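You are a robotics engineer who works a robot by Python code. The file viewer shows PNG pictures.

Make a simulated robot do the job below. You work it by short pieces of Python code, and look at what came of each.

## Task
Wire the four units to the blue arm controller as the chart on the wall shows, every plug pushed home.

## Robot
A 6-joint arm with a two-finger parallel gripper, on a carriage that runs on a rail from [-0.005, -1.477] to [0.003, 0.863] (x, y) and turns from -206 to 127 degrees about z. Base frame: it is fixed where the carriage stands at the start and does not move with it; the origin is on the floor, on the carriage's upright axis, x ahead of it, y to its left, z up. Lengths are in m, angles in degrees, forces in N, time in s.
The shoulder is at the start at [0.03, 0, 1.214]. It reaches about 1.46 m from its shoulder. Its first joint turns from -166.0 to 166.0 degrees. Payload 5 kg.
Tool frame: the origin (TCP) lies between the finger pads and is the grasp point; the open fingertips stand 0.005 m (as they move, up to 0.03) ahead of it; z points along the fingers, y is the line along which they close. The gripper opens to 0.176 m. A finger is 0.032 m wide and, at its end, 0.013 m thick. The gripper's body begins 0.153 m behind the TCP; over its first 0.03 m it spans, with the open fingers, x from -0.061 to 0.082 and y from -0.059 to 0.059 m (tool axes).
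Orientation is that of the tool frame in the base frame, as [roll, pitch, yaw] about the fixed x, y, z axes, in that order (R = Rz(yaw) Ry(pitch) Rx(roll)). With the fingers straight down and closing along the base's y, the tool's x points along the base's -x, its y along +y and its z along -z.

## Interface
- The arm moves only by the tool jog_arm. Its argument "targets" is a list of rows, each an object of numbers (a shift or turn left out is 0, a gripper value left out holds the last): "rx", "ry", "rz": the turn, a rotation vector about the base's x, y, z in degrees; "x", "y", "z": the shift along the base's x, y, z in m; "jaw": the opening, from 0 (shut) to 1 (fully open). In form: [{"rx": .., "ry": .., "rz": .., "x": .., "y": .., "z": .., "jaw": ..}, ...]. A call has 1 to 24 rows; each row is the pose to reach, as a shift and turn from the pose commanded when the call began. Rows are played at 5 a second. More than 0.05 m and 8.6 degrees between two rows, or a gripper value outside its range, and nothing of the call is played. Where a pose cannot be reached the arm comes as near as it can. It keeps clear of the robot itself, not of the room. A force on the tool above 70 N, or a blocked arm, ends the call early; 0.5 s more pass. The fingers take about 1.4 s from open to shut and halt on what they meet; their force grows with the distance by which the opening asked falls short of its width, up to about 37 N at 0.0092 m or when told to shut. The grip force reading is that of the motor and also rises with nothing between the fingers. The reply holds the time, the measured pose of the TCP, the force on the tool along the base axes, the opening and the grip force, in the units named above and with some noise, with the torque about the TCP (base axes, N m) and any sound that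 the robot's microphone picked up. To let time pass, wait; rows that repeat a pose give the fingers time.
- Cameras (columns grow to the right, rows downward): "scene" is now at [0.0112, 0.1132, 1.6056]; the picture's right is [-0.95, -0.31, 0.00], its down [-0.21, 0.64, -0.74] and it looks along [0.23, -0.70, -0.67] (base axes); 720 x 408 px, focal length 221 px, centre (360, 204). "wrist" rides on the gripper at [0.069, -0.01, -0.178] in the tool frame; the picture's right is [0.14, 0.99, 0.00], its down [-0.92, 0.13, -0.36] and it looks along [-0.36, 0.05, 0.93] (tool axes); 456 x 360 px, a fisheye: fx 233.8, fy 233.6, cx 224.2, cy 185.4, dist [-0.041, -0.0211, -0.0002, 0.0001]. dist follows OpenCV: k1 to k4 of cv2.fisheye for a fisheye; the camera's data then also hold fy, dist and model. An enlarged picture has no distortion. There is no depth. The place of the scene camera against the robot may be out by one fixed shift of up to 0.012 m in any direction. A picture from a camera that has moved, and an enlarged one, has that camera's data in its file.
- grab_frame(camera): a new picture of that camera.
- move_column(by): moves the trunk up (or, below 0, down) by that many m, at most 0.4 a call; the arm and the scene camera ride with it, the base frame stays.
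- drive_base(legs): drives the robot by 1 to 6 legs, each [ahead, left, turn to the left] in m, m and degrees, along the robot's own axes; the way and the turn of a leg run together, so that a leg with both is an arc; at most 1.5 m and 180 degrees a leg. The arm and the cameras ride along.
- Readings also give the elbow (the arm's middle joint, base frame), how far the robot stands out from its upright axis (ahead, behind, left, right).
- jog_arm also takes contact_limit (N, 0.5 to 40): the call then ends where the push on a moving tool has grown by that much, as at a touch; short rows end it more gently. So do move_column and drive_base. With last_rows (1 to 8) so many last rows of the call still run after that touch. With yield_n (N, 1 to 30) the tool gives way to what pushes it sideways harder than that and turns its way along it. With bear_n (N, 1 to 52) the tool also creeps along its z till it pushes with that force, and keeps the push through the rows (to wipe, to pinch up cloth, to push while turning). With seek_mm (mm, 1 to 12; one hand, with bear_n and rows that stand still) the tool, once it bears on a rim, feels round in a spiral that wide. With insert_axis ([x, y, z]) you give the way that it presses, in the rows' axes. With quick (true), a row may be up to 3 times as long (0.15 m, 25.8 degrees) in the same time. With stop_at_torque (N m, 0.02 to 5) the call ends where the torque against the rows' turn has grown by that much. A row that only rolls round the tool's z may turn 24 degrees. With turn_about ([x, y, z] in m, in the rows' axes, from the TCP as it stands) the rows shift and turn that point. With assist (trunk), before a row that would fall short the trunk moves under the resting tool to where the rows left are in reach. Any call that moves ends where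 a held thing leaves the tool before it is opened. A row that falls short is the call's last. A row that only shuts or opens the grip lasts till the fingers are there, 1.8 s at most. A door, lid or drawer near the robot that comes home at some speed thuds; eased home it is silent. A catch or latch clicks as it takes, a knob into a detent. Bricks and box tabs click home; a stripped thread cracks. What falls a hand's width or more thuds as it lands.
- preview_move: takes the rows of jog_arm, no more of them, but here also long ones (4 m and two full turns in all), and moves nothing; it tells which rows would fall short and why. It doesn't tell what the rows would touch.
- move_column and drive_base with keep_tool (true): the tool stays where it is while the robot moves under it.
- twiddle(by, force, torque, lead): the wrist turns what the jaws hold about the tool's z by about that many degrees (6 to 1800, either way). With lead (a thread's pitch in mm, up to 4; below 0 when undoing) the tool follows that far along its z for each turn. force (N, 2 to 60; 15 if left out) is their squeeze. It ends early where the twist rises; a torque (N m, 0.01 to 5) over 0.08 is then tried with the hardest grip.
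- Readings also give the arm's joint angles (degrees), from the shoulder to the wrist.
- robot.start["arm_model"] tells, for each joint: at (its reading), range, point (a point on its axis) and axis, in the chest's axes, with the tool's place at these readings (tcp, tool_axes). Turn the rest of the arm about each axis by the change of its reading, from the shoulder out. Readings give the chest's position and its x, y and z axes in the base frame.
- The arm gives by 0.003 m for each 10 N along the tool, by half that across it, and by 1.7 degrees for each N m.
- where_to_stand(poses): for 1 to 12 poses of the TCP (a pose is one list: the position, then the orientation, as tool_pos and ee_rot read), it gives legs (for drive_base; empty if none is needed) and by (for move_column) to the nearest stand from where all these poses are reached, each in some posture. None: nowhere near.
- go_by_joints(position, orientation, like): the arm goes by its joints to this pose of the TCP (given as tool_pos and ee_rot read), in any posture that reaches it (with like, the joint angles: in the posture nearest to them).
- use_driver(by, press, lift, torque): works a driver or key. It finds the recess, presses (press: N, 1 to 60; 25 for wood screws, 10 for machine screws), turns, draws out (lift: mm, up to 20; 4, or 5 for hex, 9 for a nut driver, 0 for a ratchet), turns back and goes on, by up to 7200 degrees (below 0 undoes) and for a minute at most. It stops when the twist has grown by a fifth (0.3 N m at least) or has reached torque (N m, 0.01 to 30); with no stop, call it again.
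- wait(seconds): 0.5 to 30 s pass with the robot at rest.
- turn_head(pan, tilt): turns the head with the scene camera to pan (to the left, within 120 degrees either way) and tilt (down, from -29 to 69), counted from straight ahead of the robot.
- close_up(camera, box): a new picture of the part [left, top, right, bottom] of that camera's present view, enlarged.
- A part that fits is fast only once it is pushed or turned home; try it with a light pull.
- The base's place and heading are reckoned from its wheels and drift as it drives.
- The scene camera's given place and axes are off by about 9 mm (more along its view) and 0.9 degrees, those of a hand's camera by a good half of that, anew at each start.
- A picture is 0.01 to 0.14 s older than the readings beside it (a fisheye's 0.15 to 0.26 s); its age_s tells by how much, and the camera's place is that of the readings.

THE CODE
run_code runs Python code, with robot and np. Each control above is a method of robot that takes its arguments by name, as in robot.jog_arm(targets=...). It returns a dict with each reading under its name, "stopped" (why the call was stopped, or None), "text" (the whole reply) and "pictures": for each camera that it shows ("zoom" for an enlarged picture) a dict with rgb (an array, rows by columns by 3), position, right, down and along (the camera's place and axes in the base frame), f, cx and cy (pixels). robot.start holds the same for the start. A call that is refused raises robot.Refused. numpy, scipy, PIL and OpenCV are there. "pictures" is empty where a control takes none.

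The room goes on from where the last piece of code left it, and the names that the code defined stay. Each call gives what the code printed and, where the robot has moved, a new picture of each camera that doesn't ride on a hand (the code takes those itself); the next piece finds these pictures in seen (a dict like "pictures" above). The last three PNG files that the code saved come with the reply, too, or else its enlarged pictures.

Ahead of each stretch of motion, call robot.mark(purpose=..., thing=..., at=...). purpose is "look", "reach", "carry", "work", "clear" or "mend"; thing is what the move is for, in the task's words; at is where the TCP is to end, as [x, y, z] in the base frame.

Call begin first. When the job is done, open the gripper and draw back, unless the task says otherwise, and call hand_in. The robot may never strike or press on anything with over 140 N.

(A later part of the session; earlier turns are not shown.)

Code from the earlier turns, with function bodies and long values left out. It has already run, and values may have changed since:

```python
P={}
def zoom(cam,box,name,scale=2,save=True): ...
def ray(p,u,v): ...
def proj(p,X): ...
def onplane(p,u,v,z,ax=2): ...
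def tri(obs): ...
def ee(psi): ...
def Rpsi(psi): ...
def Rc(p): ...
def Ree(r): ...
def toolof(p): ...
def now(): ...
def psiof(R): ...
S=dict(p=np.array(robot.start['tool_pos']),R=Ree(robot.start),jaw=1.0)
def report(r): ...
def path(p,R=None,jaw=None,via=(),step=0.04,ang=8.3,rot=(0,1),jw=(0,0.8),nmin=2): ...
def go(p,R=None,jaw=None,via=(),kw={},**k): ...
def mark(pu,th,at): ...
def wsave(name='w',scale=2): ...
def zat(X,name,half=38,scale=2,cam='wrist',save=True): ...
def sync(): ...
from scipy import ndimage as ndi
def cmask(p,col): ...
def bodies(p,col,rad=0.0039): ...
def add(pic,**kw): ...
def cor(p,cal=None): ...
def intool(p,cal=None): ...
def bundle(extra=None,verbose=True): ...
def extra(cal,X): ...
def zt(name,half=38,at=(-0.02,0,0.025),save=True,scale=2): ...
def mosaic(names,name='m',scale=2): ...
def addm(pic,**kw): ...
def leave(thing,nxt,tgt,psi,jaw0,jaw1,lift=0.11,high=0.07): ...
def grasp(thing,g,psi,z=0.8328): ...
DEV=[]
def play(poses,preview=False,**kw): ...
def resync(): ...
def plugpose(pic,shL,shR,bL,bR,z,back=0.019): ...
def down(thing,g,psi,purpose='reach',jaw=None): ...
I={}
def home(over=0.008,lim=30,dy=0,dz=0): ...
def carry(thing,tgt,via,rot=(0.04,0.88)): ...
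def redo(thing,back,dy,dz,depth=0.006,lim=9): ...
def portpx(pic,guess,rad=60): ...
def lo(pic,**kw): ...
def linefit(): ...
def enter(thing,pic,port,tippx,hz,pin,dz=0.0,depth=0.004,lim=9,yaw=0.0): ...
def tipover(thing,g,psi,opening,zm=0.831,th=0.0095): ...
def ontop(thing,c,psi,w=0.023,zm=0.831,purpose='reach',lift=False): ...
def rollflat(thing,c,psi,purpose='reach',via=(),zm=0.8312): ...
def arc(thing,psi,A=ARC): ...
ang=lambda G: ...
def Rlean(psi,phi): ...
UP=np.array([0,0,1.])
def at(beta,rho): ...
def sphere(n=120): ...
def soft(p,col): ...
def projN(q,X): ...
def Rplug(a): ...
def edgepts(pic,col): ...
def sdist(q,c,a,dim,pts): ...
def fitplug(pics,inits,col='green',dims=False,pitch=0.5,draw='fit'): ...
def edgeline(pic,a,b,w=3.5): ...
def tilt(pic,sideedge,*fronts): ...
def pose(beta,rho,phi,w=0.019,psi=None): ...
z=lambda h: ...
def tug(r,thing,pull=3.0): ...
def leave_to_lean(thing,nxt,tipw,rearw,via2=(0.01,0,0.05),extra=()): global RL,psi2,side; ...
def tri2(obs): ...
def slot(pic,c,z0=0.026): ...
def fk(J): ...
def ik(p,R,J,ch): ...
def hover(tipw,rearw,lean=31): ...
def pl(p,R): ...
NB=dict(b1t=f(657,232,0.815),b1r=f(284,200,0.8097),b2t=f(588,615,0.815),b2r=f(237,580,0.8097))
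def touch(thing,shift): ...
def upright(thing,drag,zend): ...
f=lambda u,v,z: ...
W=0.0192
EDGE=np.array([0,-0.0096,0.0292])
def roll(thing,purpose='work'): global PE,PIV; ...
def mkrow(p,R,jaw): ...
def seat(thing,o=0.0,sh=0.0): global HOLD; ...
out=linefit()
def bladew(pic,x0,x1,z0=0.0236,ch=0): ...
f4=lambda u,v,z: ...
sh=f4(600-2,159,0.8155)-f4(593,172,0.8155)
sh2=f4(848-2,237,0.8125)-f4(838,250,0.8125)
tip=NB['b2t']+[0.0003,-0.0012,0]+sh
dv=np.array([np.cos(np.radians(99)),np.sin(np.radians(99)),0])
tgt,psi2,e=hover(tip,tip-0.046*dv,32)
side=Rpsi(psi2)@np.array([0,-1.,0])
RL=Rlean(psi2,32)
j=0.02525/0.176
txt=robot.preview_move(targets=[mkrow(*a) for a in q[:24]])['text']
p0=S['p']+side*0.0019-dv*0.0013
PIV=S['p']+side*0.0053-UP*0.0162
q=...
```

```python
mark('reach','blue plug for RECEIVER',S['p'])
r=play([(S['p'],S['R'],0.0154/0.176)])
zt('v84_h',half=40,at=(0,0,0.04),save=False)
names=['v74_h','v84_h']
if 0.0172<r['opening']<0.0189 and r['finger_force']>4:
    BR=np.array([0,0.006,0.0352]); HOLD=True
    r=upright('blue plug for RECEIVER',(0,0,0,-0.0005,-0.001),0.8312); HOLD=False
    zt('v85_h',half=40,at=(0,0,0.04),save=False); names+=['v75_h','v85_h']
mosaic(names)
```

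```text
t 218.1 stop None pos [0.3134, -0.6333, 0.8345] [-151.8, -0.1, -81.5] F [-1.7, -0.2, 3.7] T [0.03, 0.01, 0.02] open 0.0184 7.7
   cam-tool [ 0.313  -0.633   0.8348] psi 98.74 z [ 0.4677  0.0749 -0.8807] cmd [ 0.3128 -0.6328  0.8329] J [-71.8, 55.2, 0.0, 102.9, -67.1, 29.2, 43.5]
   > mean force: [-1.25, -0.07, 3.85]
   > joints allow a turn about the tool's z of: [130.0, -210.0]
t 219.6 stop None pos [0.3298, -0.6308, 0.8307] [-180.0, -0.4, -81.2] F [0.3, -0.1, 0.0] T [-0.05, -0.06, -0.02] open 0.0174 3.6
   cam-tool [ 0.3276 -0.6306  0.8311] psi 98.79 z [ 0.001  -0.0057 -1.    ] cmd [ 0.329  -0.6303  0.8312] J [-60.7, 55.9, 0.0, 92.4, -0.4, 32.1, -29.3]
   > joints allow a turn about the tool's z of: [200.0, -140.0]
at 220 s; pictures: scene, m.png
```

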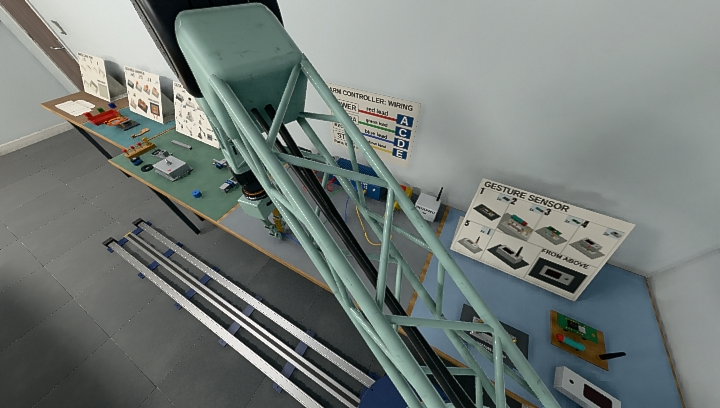

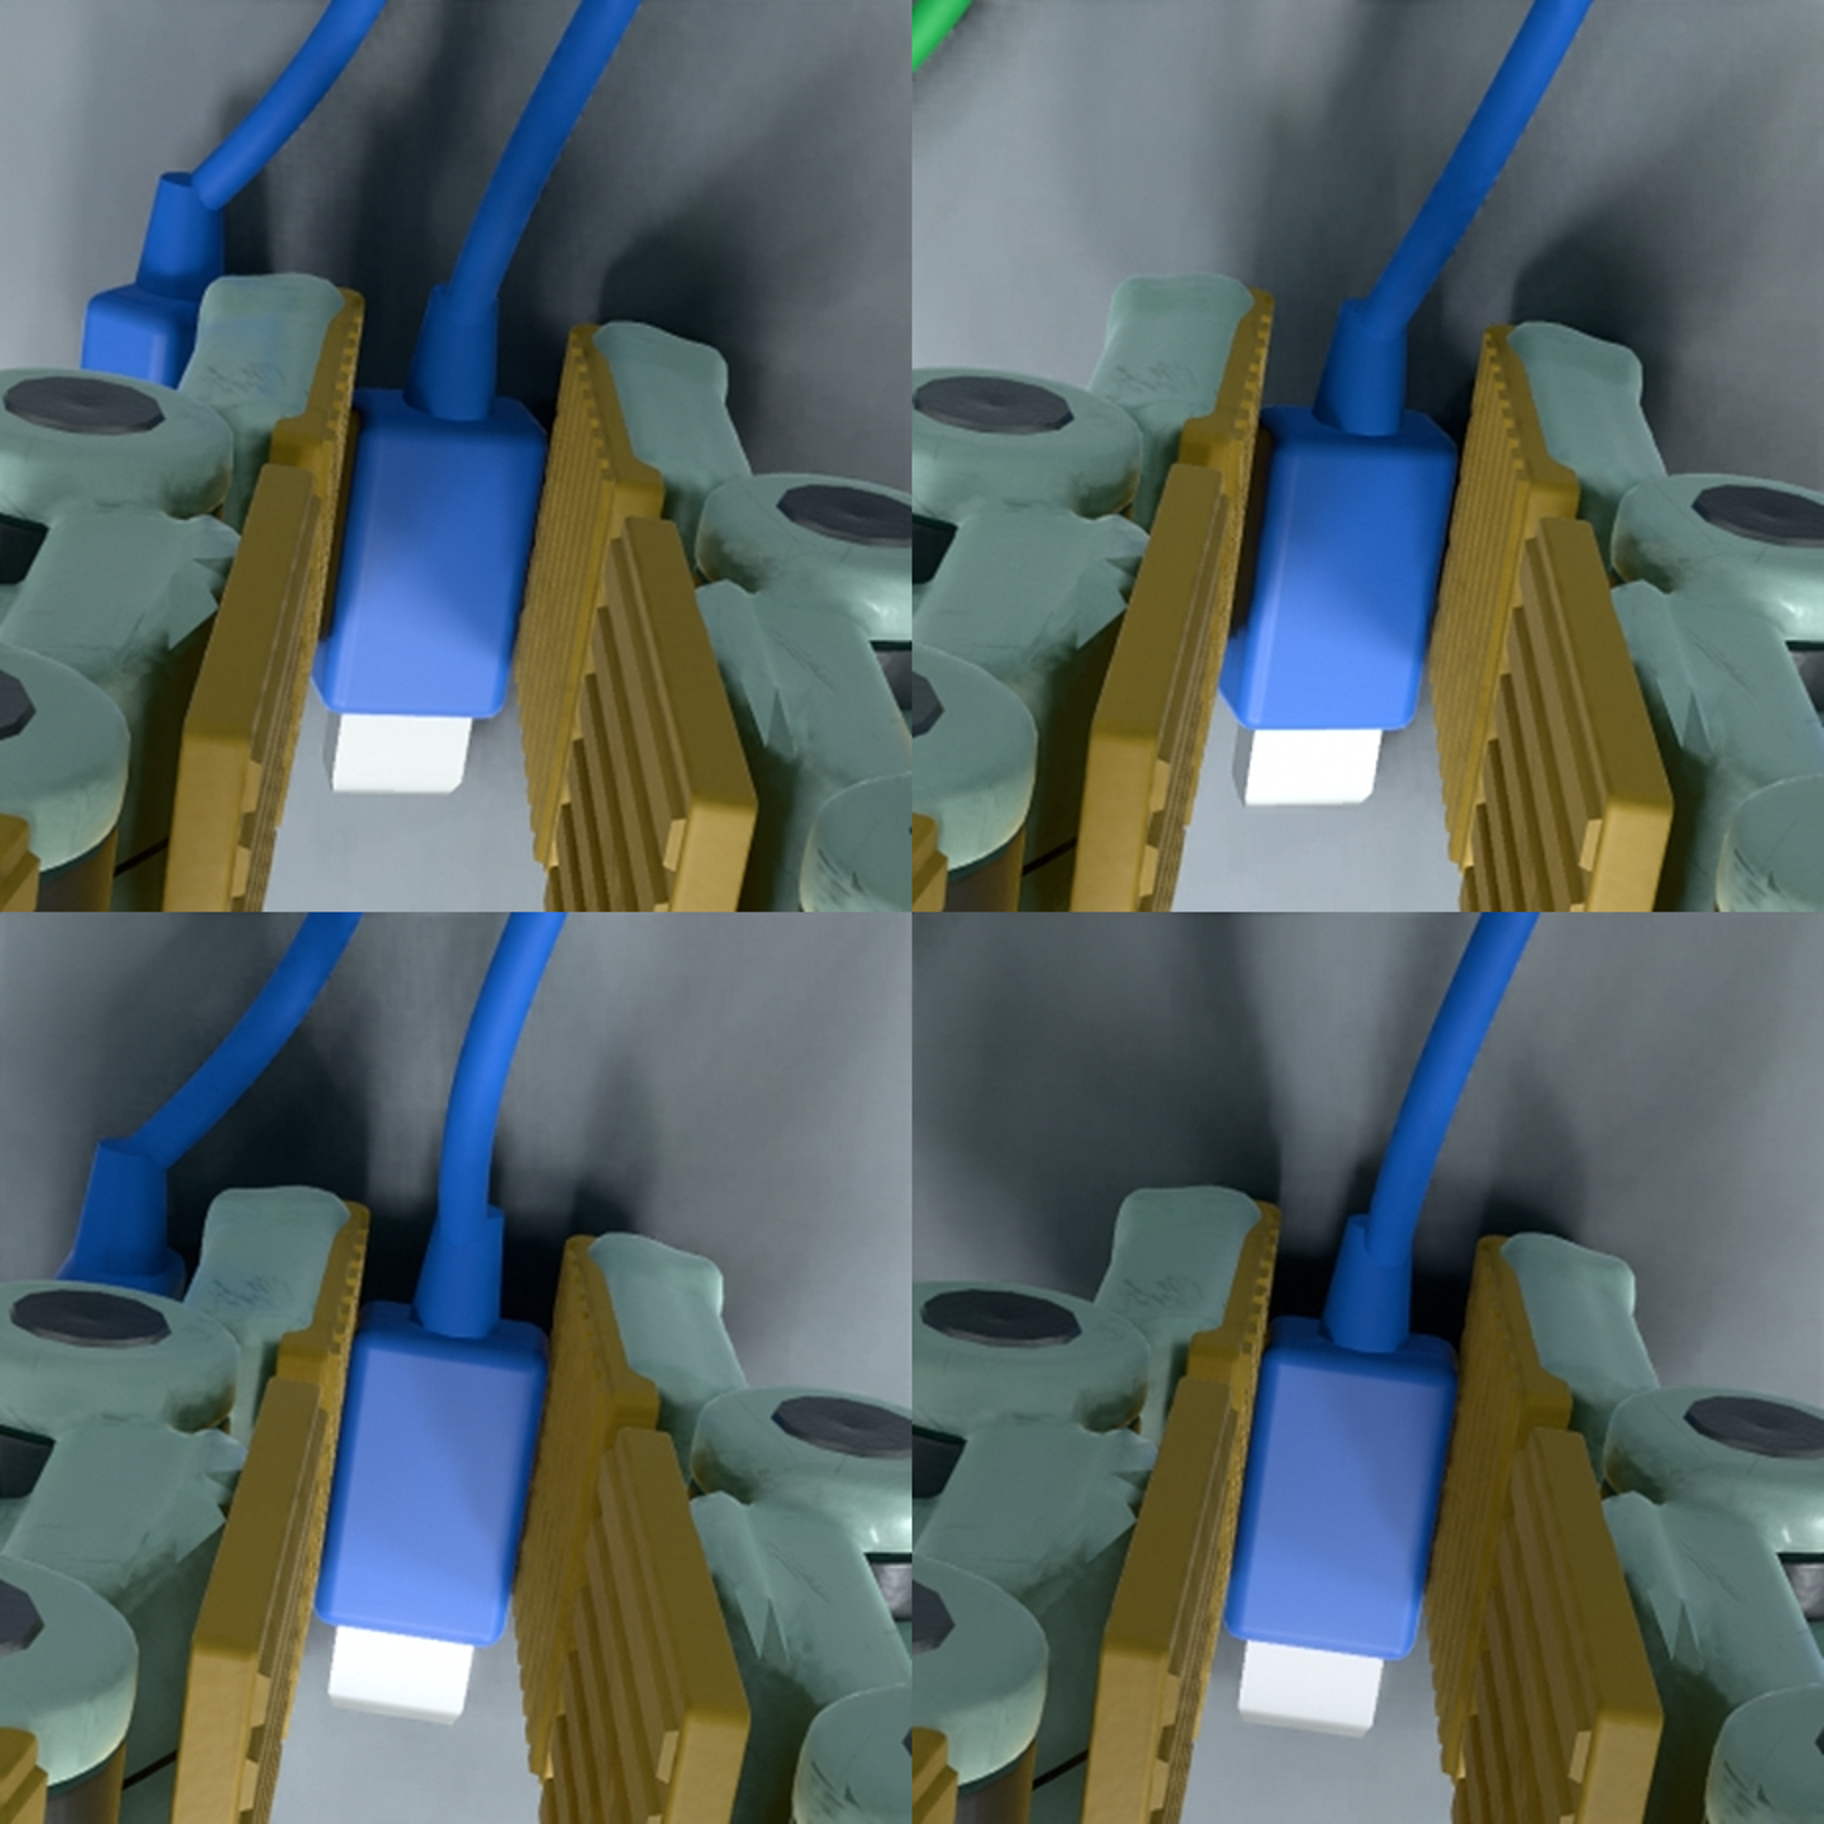

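```python
p=S['p'].copy(); z=lambda h:np.array([p[0],p[1],h]); mark('reach','blue plug for RECEIVER',z(0.8295)); HOLD=True
r=play([(z(0.829),S['R'],S['jaw']),(z(0.828),S['R'],S['jaw']),(z(0.829),S['R'],0.05),(z(0.8295),S['R'],0)]); HOLD=False
zt('v86_h',half=40,at=(0,0,0.04),save=False)
zt('v86_z',half=22,at=(-0.03,0,0.025),save=False)
mosaic(['v56_h','v86_h','v57_h','v86_z'])
print(bladew('v86_h',-0.0225,-0.0245),bladew('v86_z',-0.0225,-0.0245))
x0,y0,z0,a,b=out['v77']; y=y0-0.4644; print('RC',np.array([0.6585,-0.800,0.8684])+Rpsi(0.05)@np.array([x0+a*y,y,0.0271]))
```

```text
t 220.6 stop None pos [0.3291, -0.6313, 0.8305] [-179.9, -0.3, -81.4] F [1.2, 0.2, 0.5] T [0.02, 0.02, -0.01] open 0.0171 35.5
   cam-tool [ 0.3282 -0.631   0.8296] psi 98.69 z [ 0.0015 -0.0009 -1.    ] cmd [ 0.329  -0.6303  0.8295] J [-60.6, 56.0, 0.0, 92.5, -0.3, 31.8, -29.4]
   > joints allow a turn about the tool's z of: [200.0, -140.0]
(np.float64(0.01222), np.float64(-0.00041)) (np.float64(0.0122), np.float64(-0.00038))
RC [ 0.6957 -1.1335  0.8413]
at 221 s; pictures: scene, m.png
```

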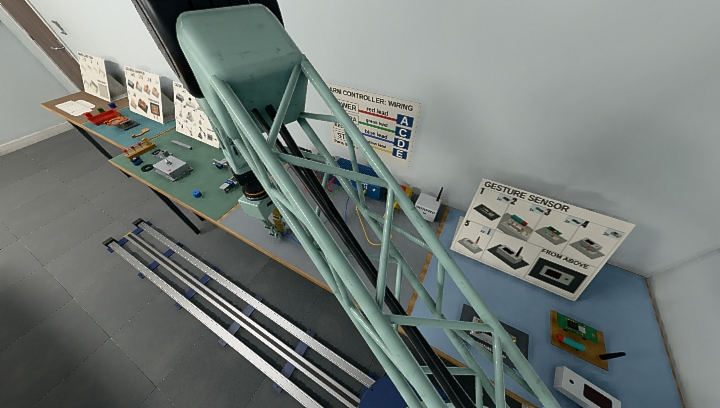

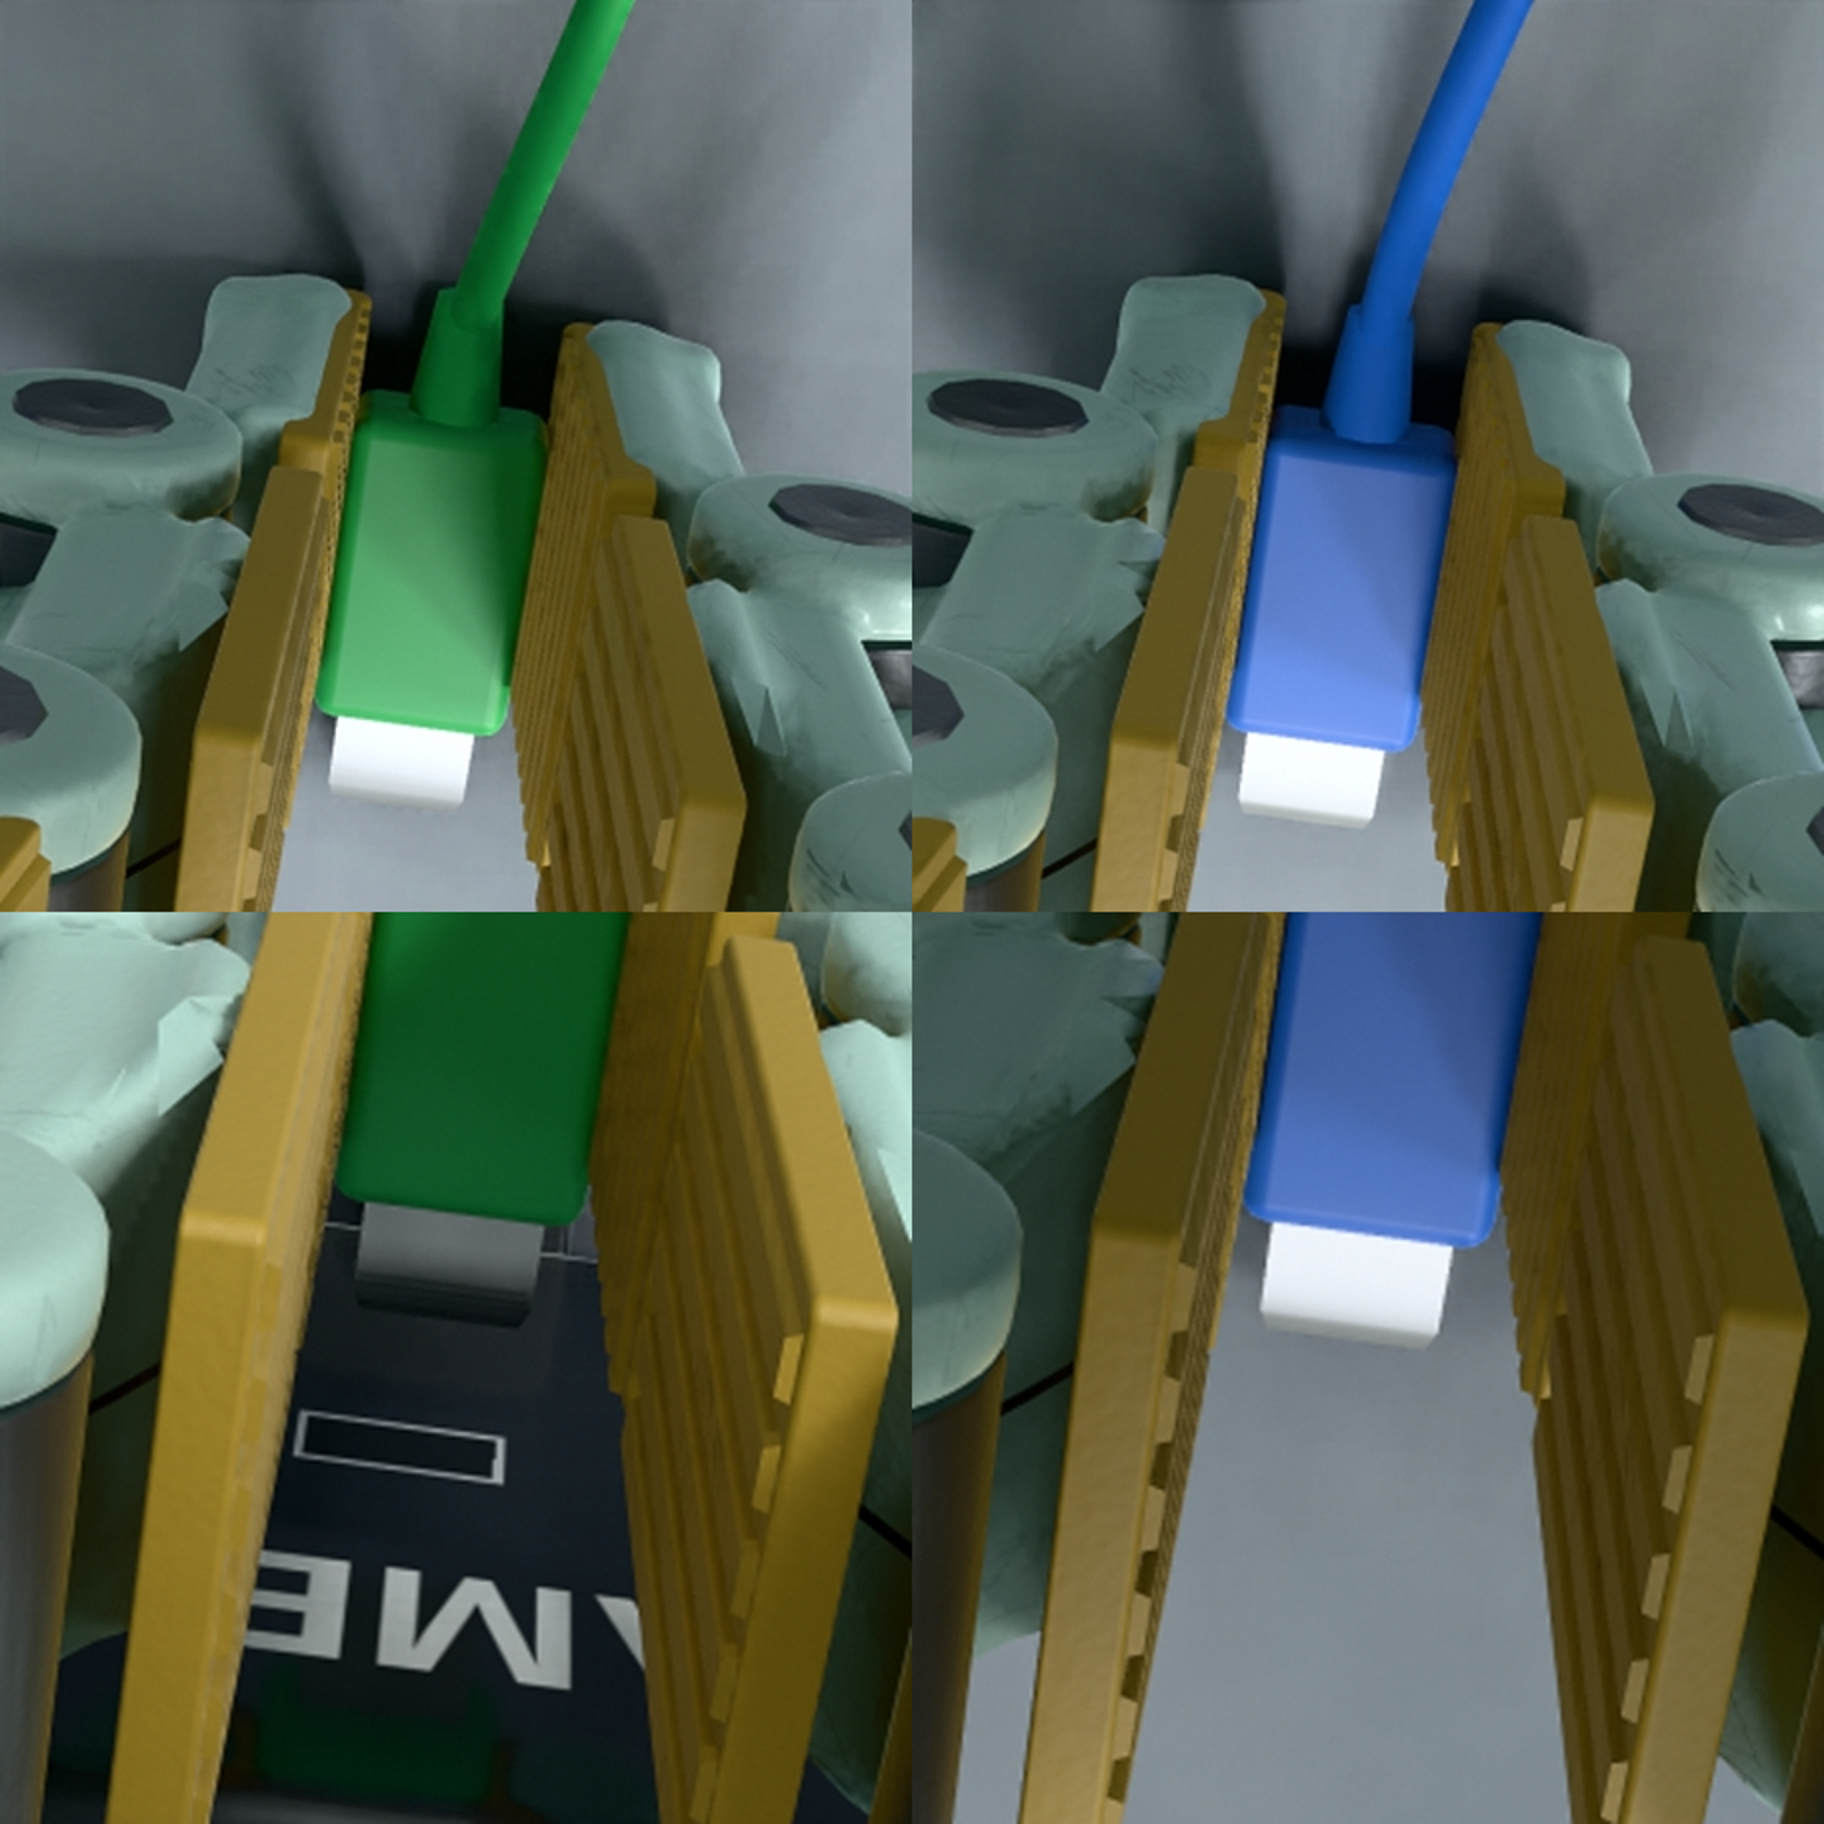

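```python
tgt=np.array([0.6577,-1.1335,0.8653])
Rg=Rpsi(-0.2)
p0=S['p'].copy(); S['p']=p0+[0,0,0.012]; q=path(tgt,Rg,via=[S['p']+[0,0,0.06],np.array([0.40,-0.85,0.93]),tgt+[-0.13,0.02,0.05],tgt+[-0.05,0,0]],rot=(0.06,0.85)); S['p']=p0
txt=robot.preview_move(targets=[mkrow(*a) for a in q[:24]])['text']; print(len(q),txt)
if 'every row' in txt:
    r=carry('blue plug for RECEIVER',tgt,[np.array([0.40,-0.85,0.93]),tgt+[-0.13,0.02,0.05]],rot=(0.06,0.85))
    zt('v87_h',half=22,at=(-0.03,0,0.025),save=False)
    zat(np.array([0.6965,-0.712,0.84]),'v87_B',half=25,save=False)
    zat(np.array([0.6965,-0.888,0.84]),'v87_F',half=25,save=False)
    mosaic(['v77_h','v87_h','v87_B','v87_F'])
```

```text
18 every row is in reach
t 225.4 stop None pos [0.6582, -1.136, 0.8656] [-180.0, -0.1, 179.6] F [0.0, -0.2, 0.0] T [0.03, -0.02, -0.03] open 0.0172 35.0
   cam-tool [ 0.6594 -1.1349  0.866 ] psi -0.30 z [ 0.0007 -0.0012 -1.    ] cmd [ 0.6577 -1.1335  0.8653] J [-16.0, 46.4, 0.0, 114.7, 0.0, 18.9, 24.8]
   > joints allow a turn about the tool's z of: [150.0, -190.0]
at 225 s; pictures: scene, m.png
```

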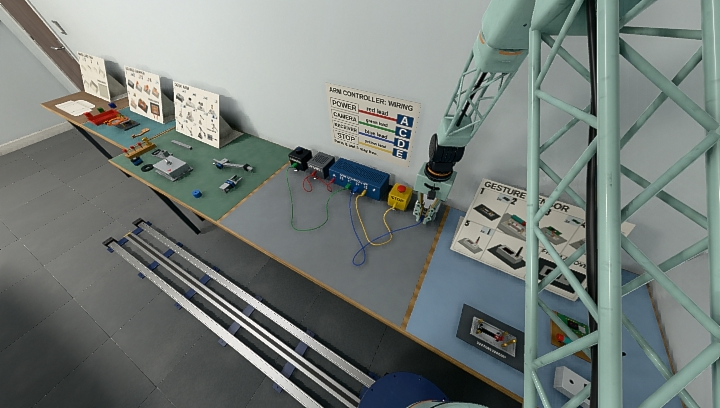

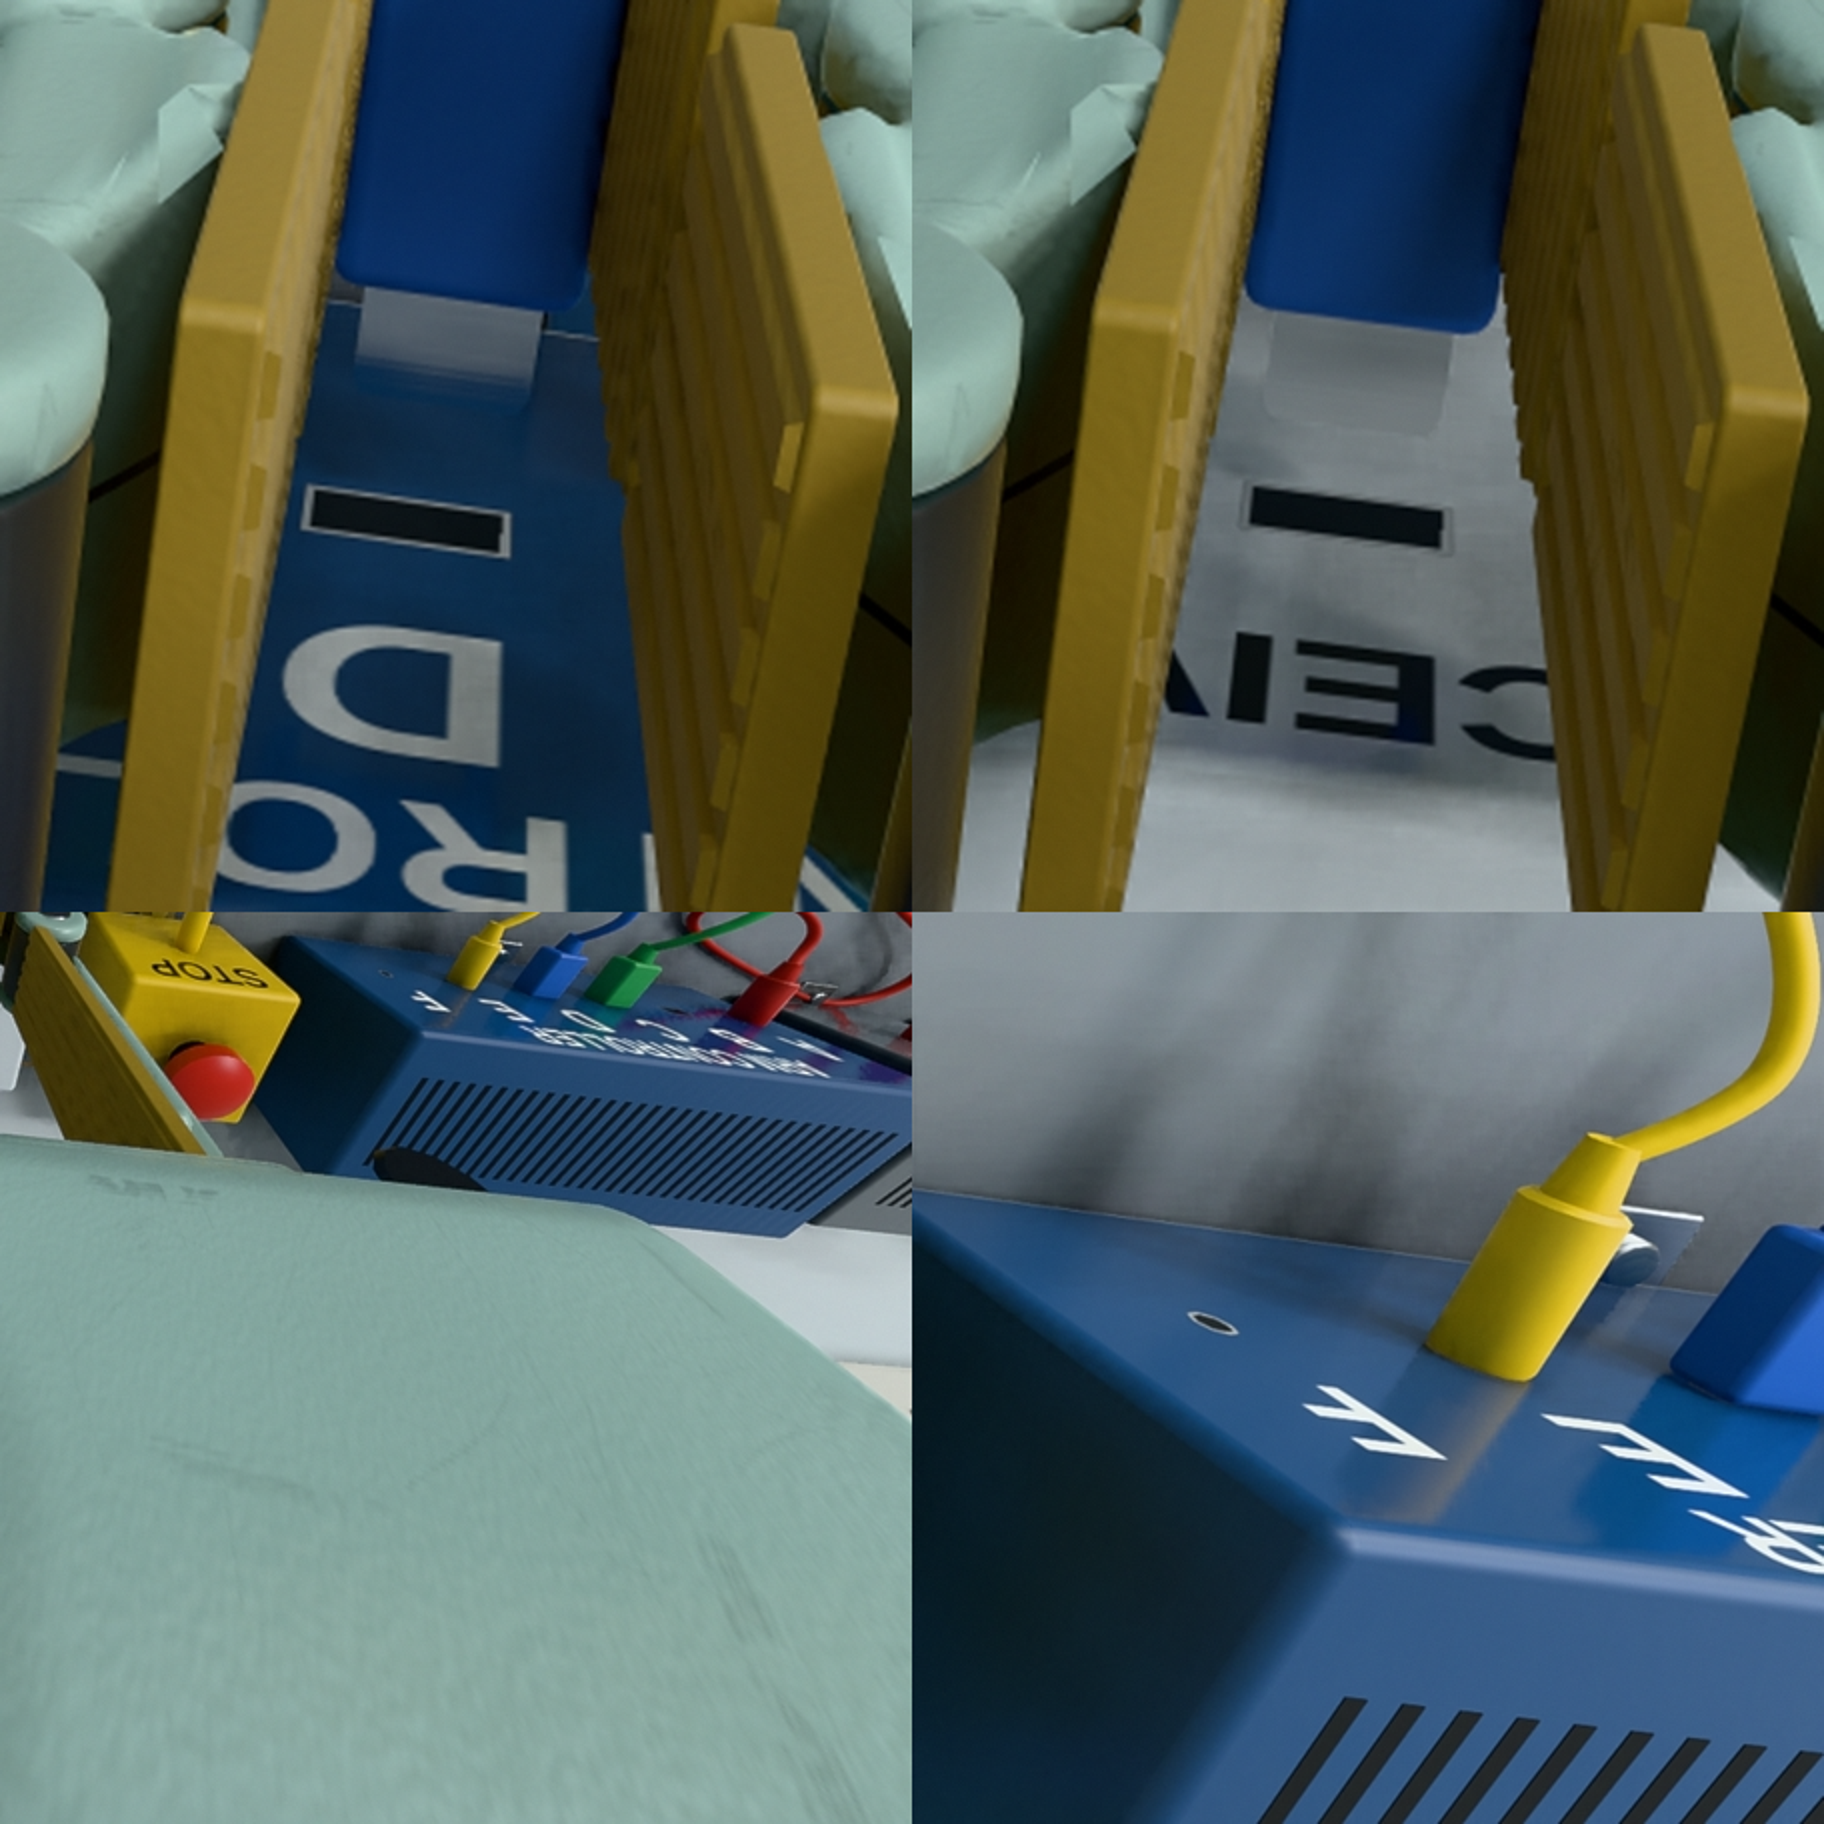

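```python
def inner(pic,c,z0=0.026):
    q=intool(P[pic]); im=P[pic]['rgb'].astype(float).min(2); X=onplane(q,(c[0]%912)/2,(c[1]%912)/2,z0)
    ys=np.linspace(-0.008,0.008,1601); prof=0
    for dz in np.linspace(-0.0015,0.0015,13):
        uv=np.array([proj(q,X+[0,y,dz]) for y in ys[::50]]); u=np.interp(ys,ys[::50],uv[:,0]); v=np.interp(ys,ys[::50],uv[:,1])
        prof=prof+ndi.map_coordinates(im,[v-.5,u-.5],order=1)/13
    g=np.gradient(ndi.gaussian_filter1d(prof,8)); l=np.argmin(g*(ys<-0.006)*(ys>-0.007)); rr=np.argmax(g*(ys>0.006)*(ys<0.007))
    return round(ys[rr]-ys[l],5),round(X[1]+(ys[rr]+ys[l])/2,5)
print(inner('v46_h',(418,502)),inner('v57_h',(1312,535)),inner('v77_h',(1318,521)),inner('v87_h',(1347,517)))
lo('v87_F',F=(1213,1323)); lo('v87_h',RC=(1347,517)); out=linefit()
```

```text
(np.float64(0.01337), np.float64(-0.00064)) (np.float64(0.01324), np.float64(-0.00157)) (np.float64(0.01319), np.float64(-0.00123)) (np.float64(0.01336), np.float64(0.00065))
{'CAM': np.float64(0.2442), 'PW': np.float64(0.1147), 'RC': np.float64(-0.4644), 'ST': np.float64(-0.3347)} rms 0.27849048982587904
v22 [-0.0301  0.3344  0.025  -0.0022  0.0003] sd z 0.00072
v26 [-0.0433  0.1767  0.0255 -0.0072 -0.0021] sd z 0.00026
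v46 [-0.0361  0.0873  0.024  -0.0053 -0.0037] sd z 0.00024
v5 [-0.0559 -0.0015  0.0222 -0.0023 -0.0001] sd z 0.00036
v77 [-0.0393  0.1309  0.0271 -0.0073 -0.0054] sd z 0.00018
v87 [-0.0371  0.465   0.0239  0.0015 -0.    ] sd z 0.00128
at 225 s; pictures: none, as the robot has not moved
```

```python
r=enter('blue plug into RECEIVER','v87_h',(1347,517),(436,418),0.0248,0.0095,dz=0.0005,depth=0.005,yaw=0.0)
zt('v88_h',half=22,at=(-0.03,0,0.025),save=False)
mosaic(['v78_h','v88_h'])
```

```text
port [-0.0373  0.0006  0.0243] tip [-0.0301 -0.0004  0.0248] gap 0.007230882750019485 dy 0.0009368061092335199
t 226.8 stop None pos [0.6684, -1.134, 0.8653] [179.8, -0.2, 179.5] F [-5.6, -0.7, -3.2] T [0.01, 0.16, 0.0] open 0.0172 35.0
   cam-tool [ 0.6675 -1.1336  0.8651] psi -0.30 z [-0.0034  0.0019 -1.    ] cmd [ 0.6699 -1.1326  0.8658] J [-15.6, 46.8, 0.0, 113.4, 0.9, 19.9, 23.6]
   > joints allow a turn about the tool's z of: [150.0, -190.0]
at 227 s; pictures: scene, m.png
```

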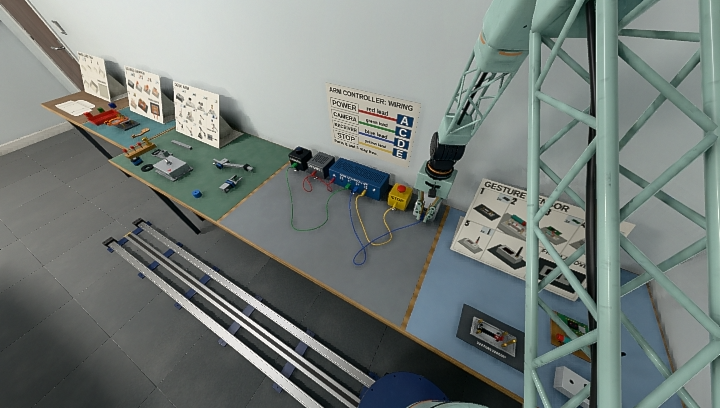

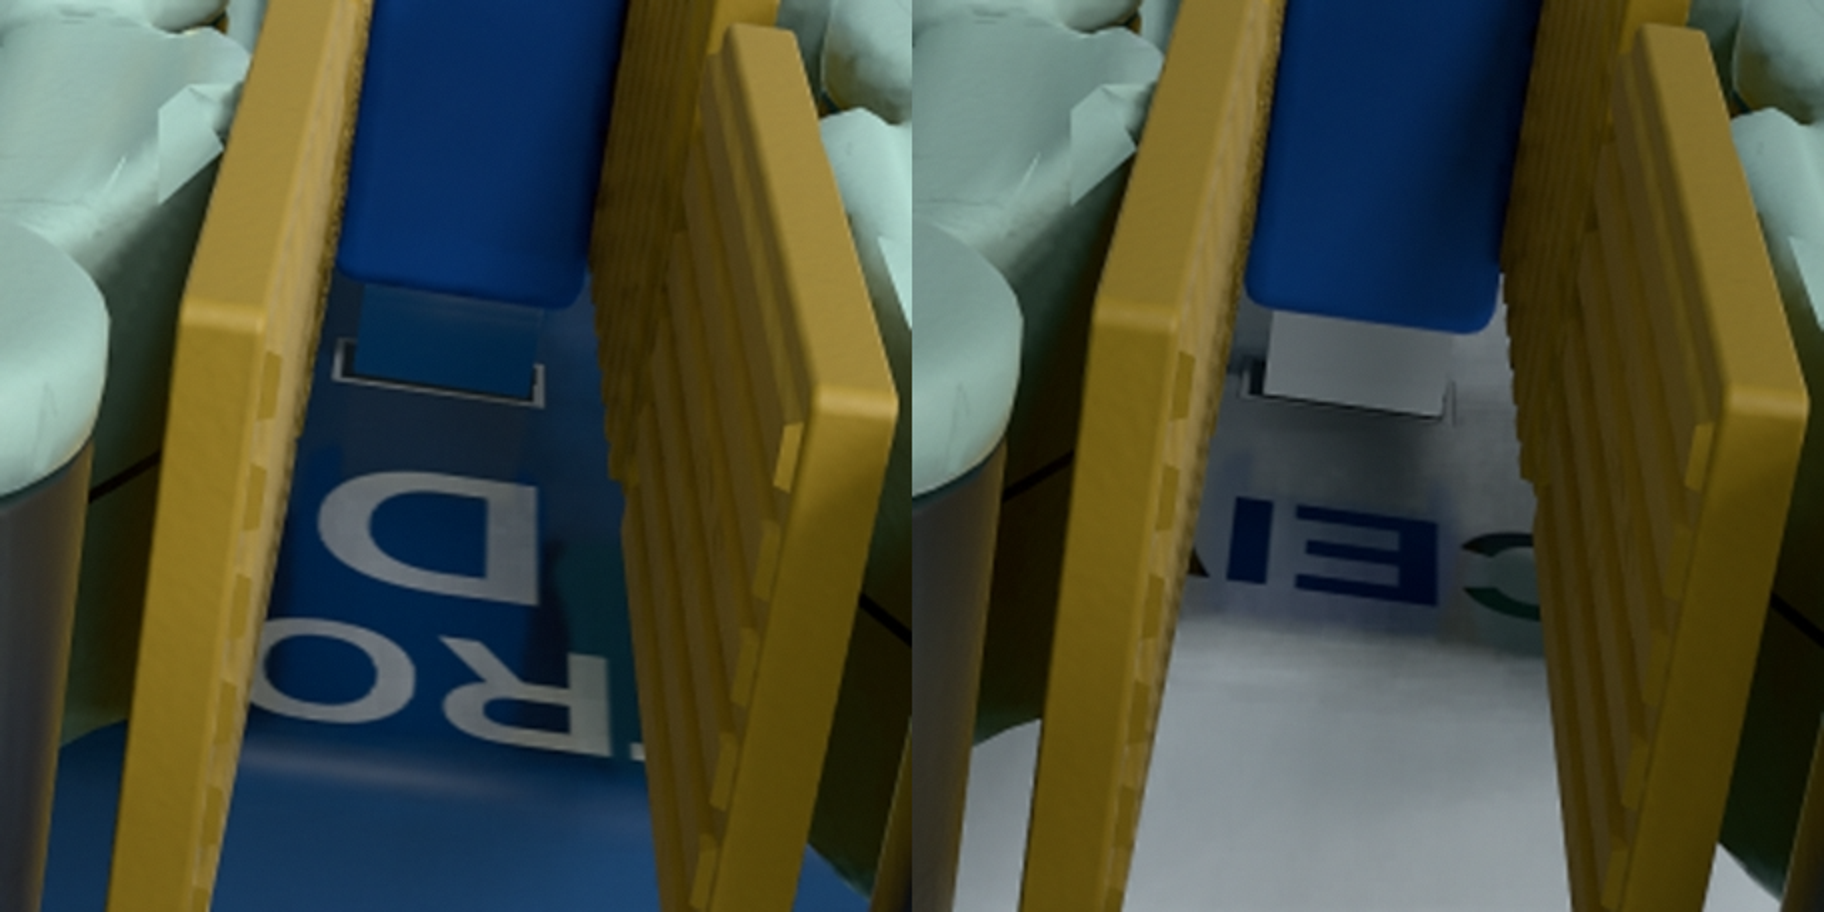

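```python
I['home']=I['home']+[0,-0.0006,-0.0007]
mark('work','blue plug into RECEIVER',I['home'])
r=home(dy=-0.0006,dz=-0.0007,lim=28)
zt('v89_h',half=22,at=(-0.03,0,0.025),save=False)
if 'snap' in r['text']: r=tug(r,'blue plug in RECEIVER',pull=4)
zt('v90_h',half=22,at=(-0.03,0,0.025),save=False)
mosaic(['v89_h','v90_h'])
```

```text
t 228.3 stop None pos [0.6754, -1.1335, 0.865] [-179.9, -0.6, 179.5] F [-19.2, 0.0, 4.6] T [-0.07, 0.23, -0.05] open 0.0172 34.9
   cam-tool [ 0.6756 -1.1336  0.8661] psi -0.40 z [-0.009   0.0005 -1.    ] cmd [ 0.6824 -1.1332  0.8651] J [-15.3, 47.3, 0.0, 112.1, 1.0, 21.4, 23.3]
   > joints allow a turn about the tool's z of: [150.0, -190.0]
   > heard: snap
t 229.2 stop None pos [0.6744, -1.1342, 0.8655] [179.6, 0.6, 179.5] F [3.8, -0.3, -1.2] T [-0.17, -0.4, -0.07] open 0.0166 35.4
   cam-tool [ 0.675  -1.1337  0.8652] psi -0.34 z [ 0.0161  0.0037 -0.9999] cmd [ 0.673  -1.1332  0.8651] J [-15.5, 46.9, 0.0, 113.4, 0.1, 19.0, 24.3]
   > joints allow a turn about the tool's z of: [150.0, -190.0]
at 229 s; pictures: scene, m.png
```

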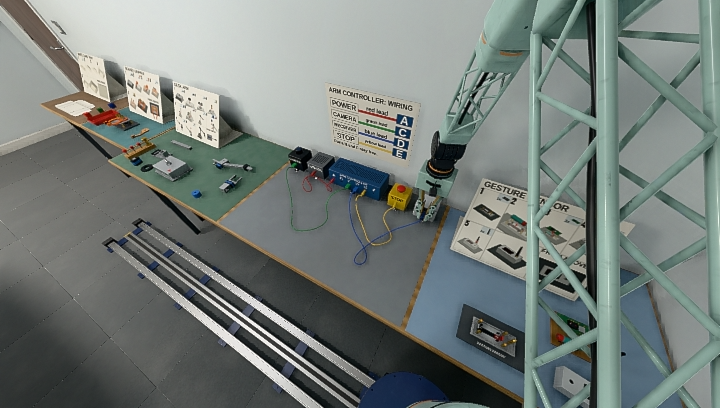

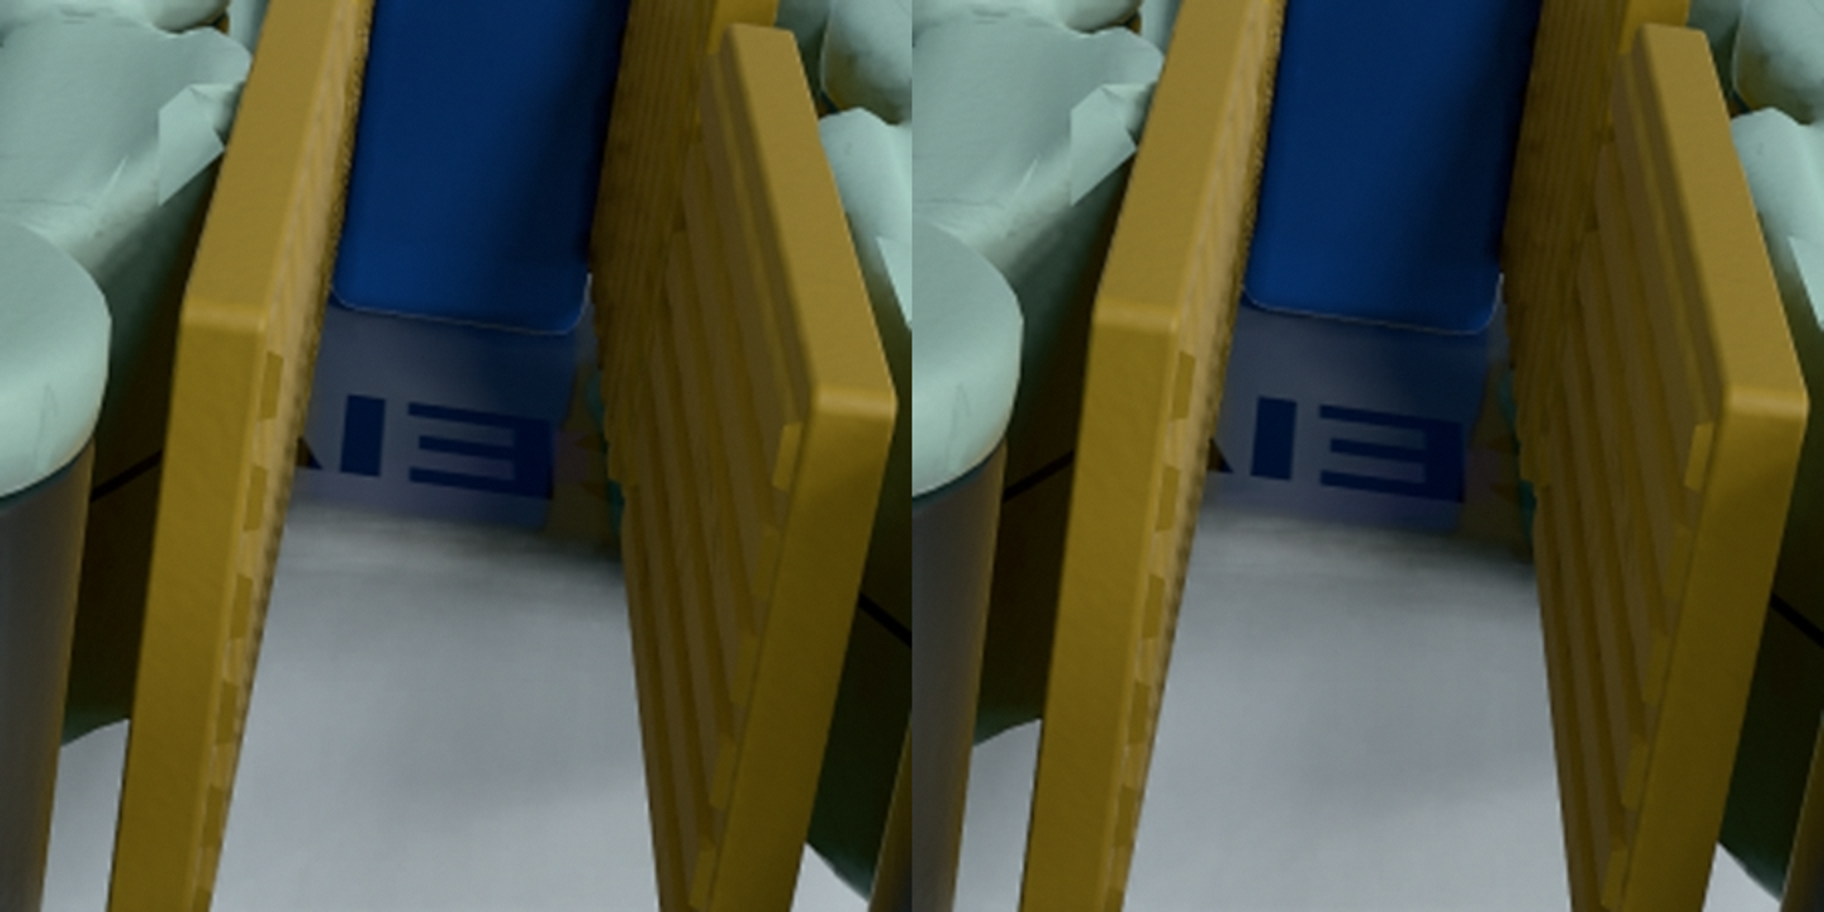

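```python
p0=S['p'].copy(); j=0.028/0.176
D_=[([0,0,0],j),([0,0,0.006],j),([-0.001,0,0.022],j),([-0.003,0,0.048],j),([-0.010,0,0.08],0.28),([-0.024,0,0.112],0.42),([-0.043,0,0.14],0.56),([-0.062,0,0.16],0.7),([-0.074,0,0.171],0.85),([-0.079,0,0.175],1.0)]
q=[(p0+d,S['R'],w) for d,w in D_]
txt=robot.preview_move(targets=[mkrow(*a) for a in q])['text']; print(txt)
if 'every row' in txt:
    mark('clear','blue plug in RECEIVER',q[-1][0]); r=play(q)
names=[]
for n,y in (('CAM',-0.424),('PW',-0.553),('A',-0.69),('CDE',-0.80),('ST',-1.004),('RC',-1.134)):
    zat(np.array([0.70,y+0.009,0.84]),'f_'+n,half=22,cam='scene',save=False); names.append('f_'+n)
mosaic(names,'fin',scale=1.3)
zat(np.array([0.66,-0.78,0.88]),'fin2',half=135,cam='scene')
names=[]
for n,y in (('RC',-1.134),('ST',-1.004),('DE',-0.82),('AC',-0.70)):
    zat(np.array([0.685,y,0.84]),'w_'+n,half=24,save=False); names.append('w_'+n)
mosaic(names,'fin3',scale=1.6)
```

```text
every row is in reach
t 233.3 stop None pos [0.5935, -1.1337, 1.0416] [-180.0, 0.1, 179.6] F [-0.3, 0.6, 0.3] T [-0.05, 0.01, 0.01] open 0.1754 0.0
   cam-tool [ 0.594  -1.1335  1.0413] psi -0.27 z [ 0.0053 -0.0004 -1.    ] cmd [ 0.594  -1.1332  1.0401] J [-18.6, 29.6, 0.0, 120.0, -0.1, 30.3, 27.5]
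   > joints allow a turn about the tool's z of: [140.0, -200.0]
at 233 s; pictures: scene, fin.png, fin2.png, fin3.png
```

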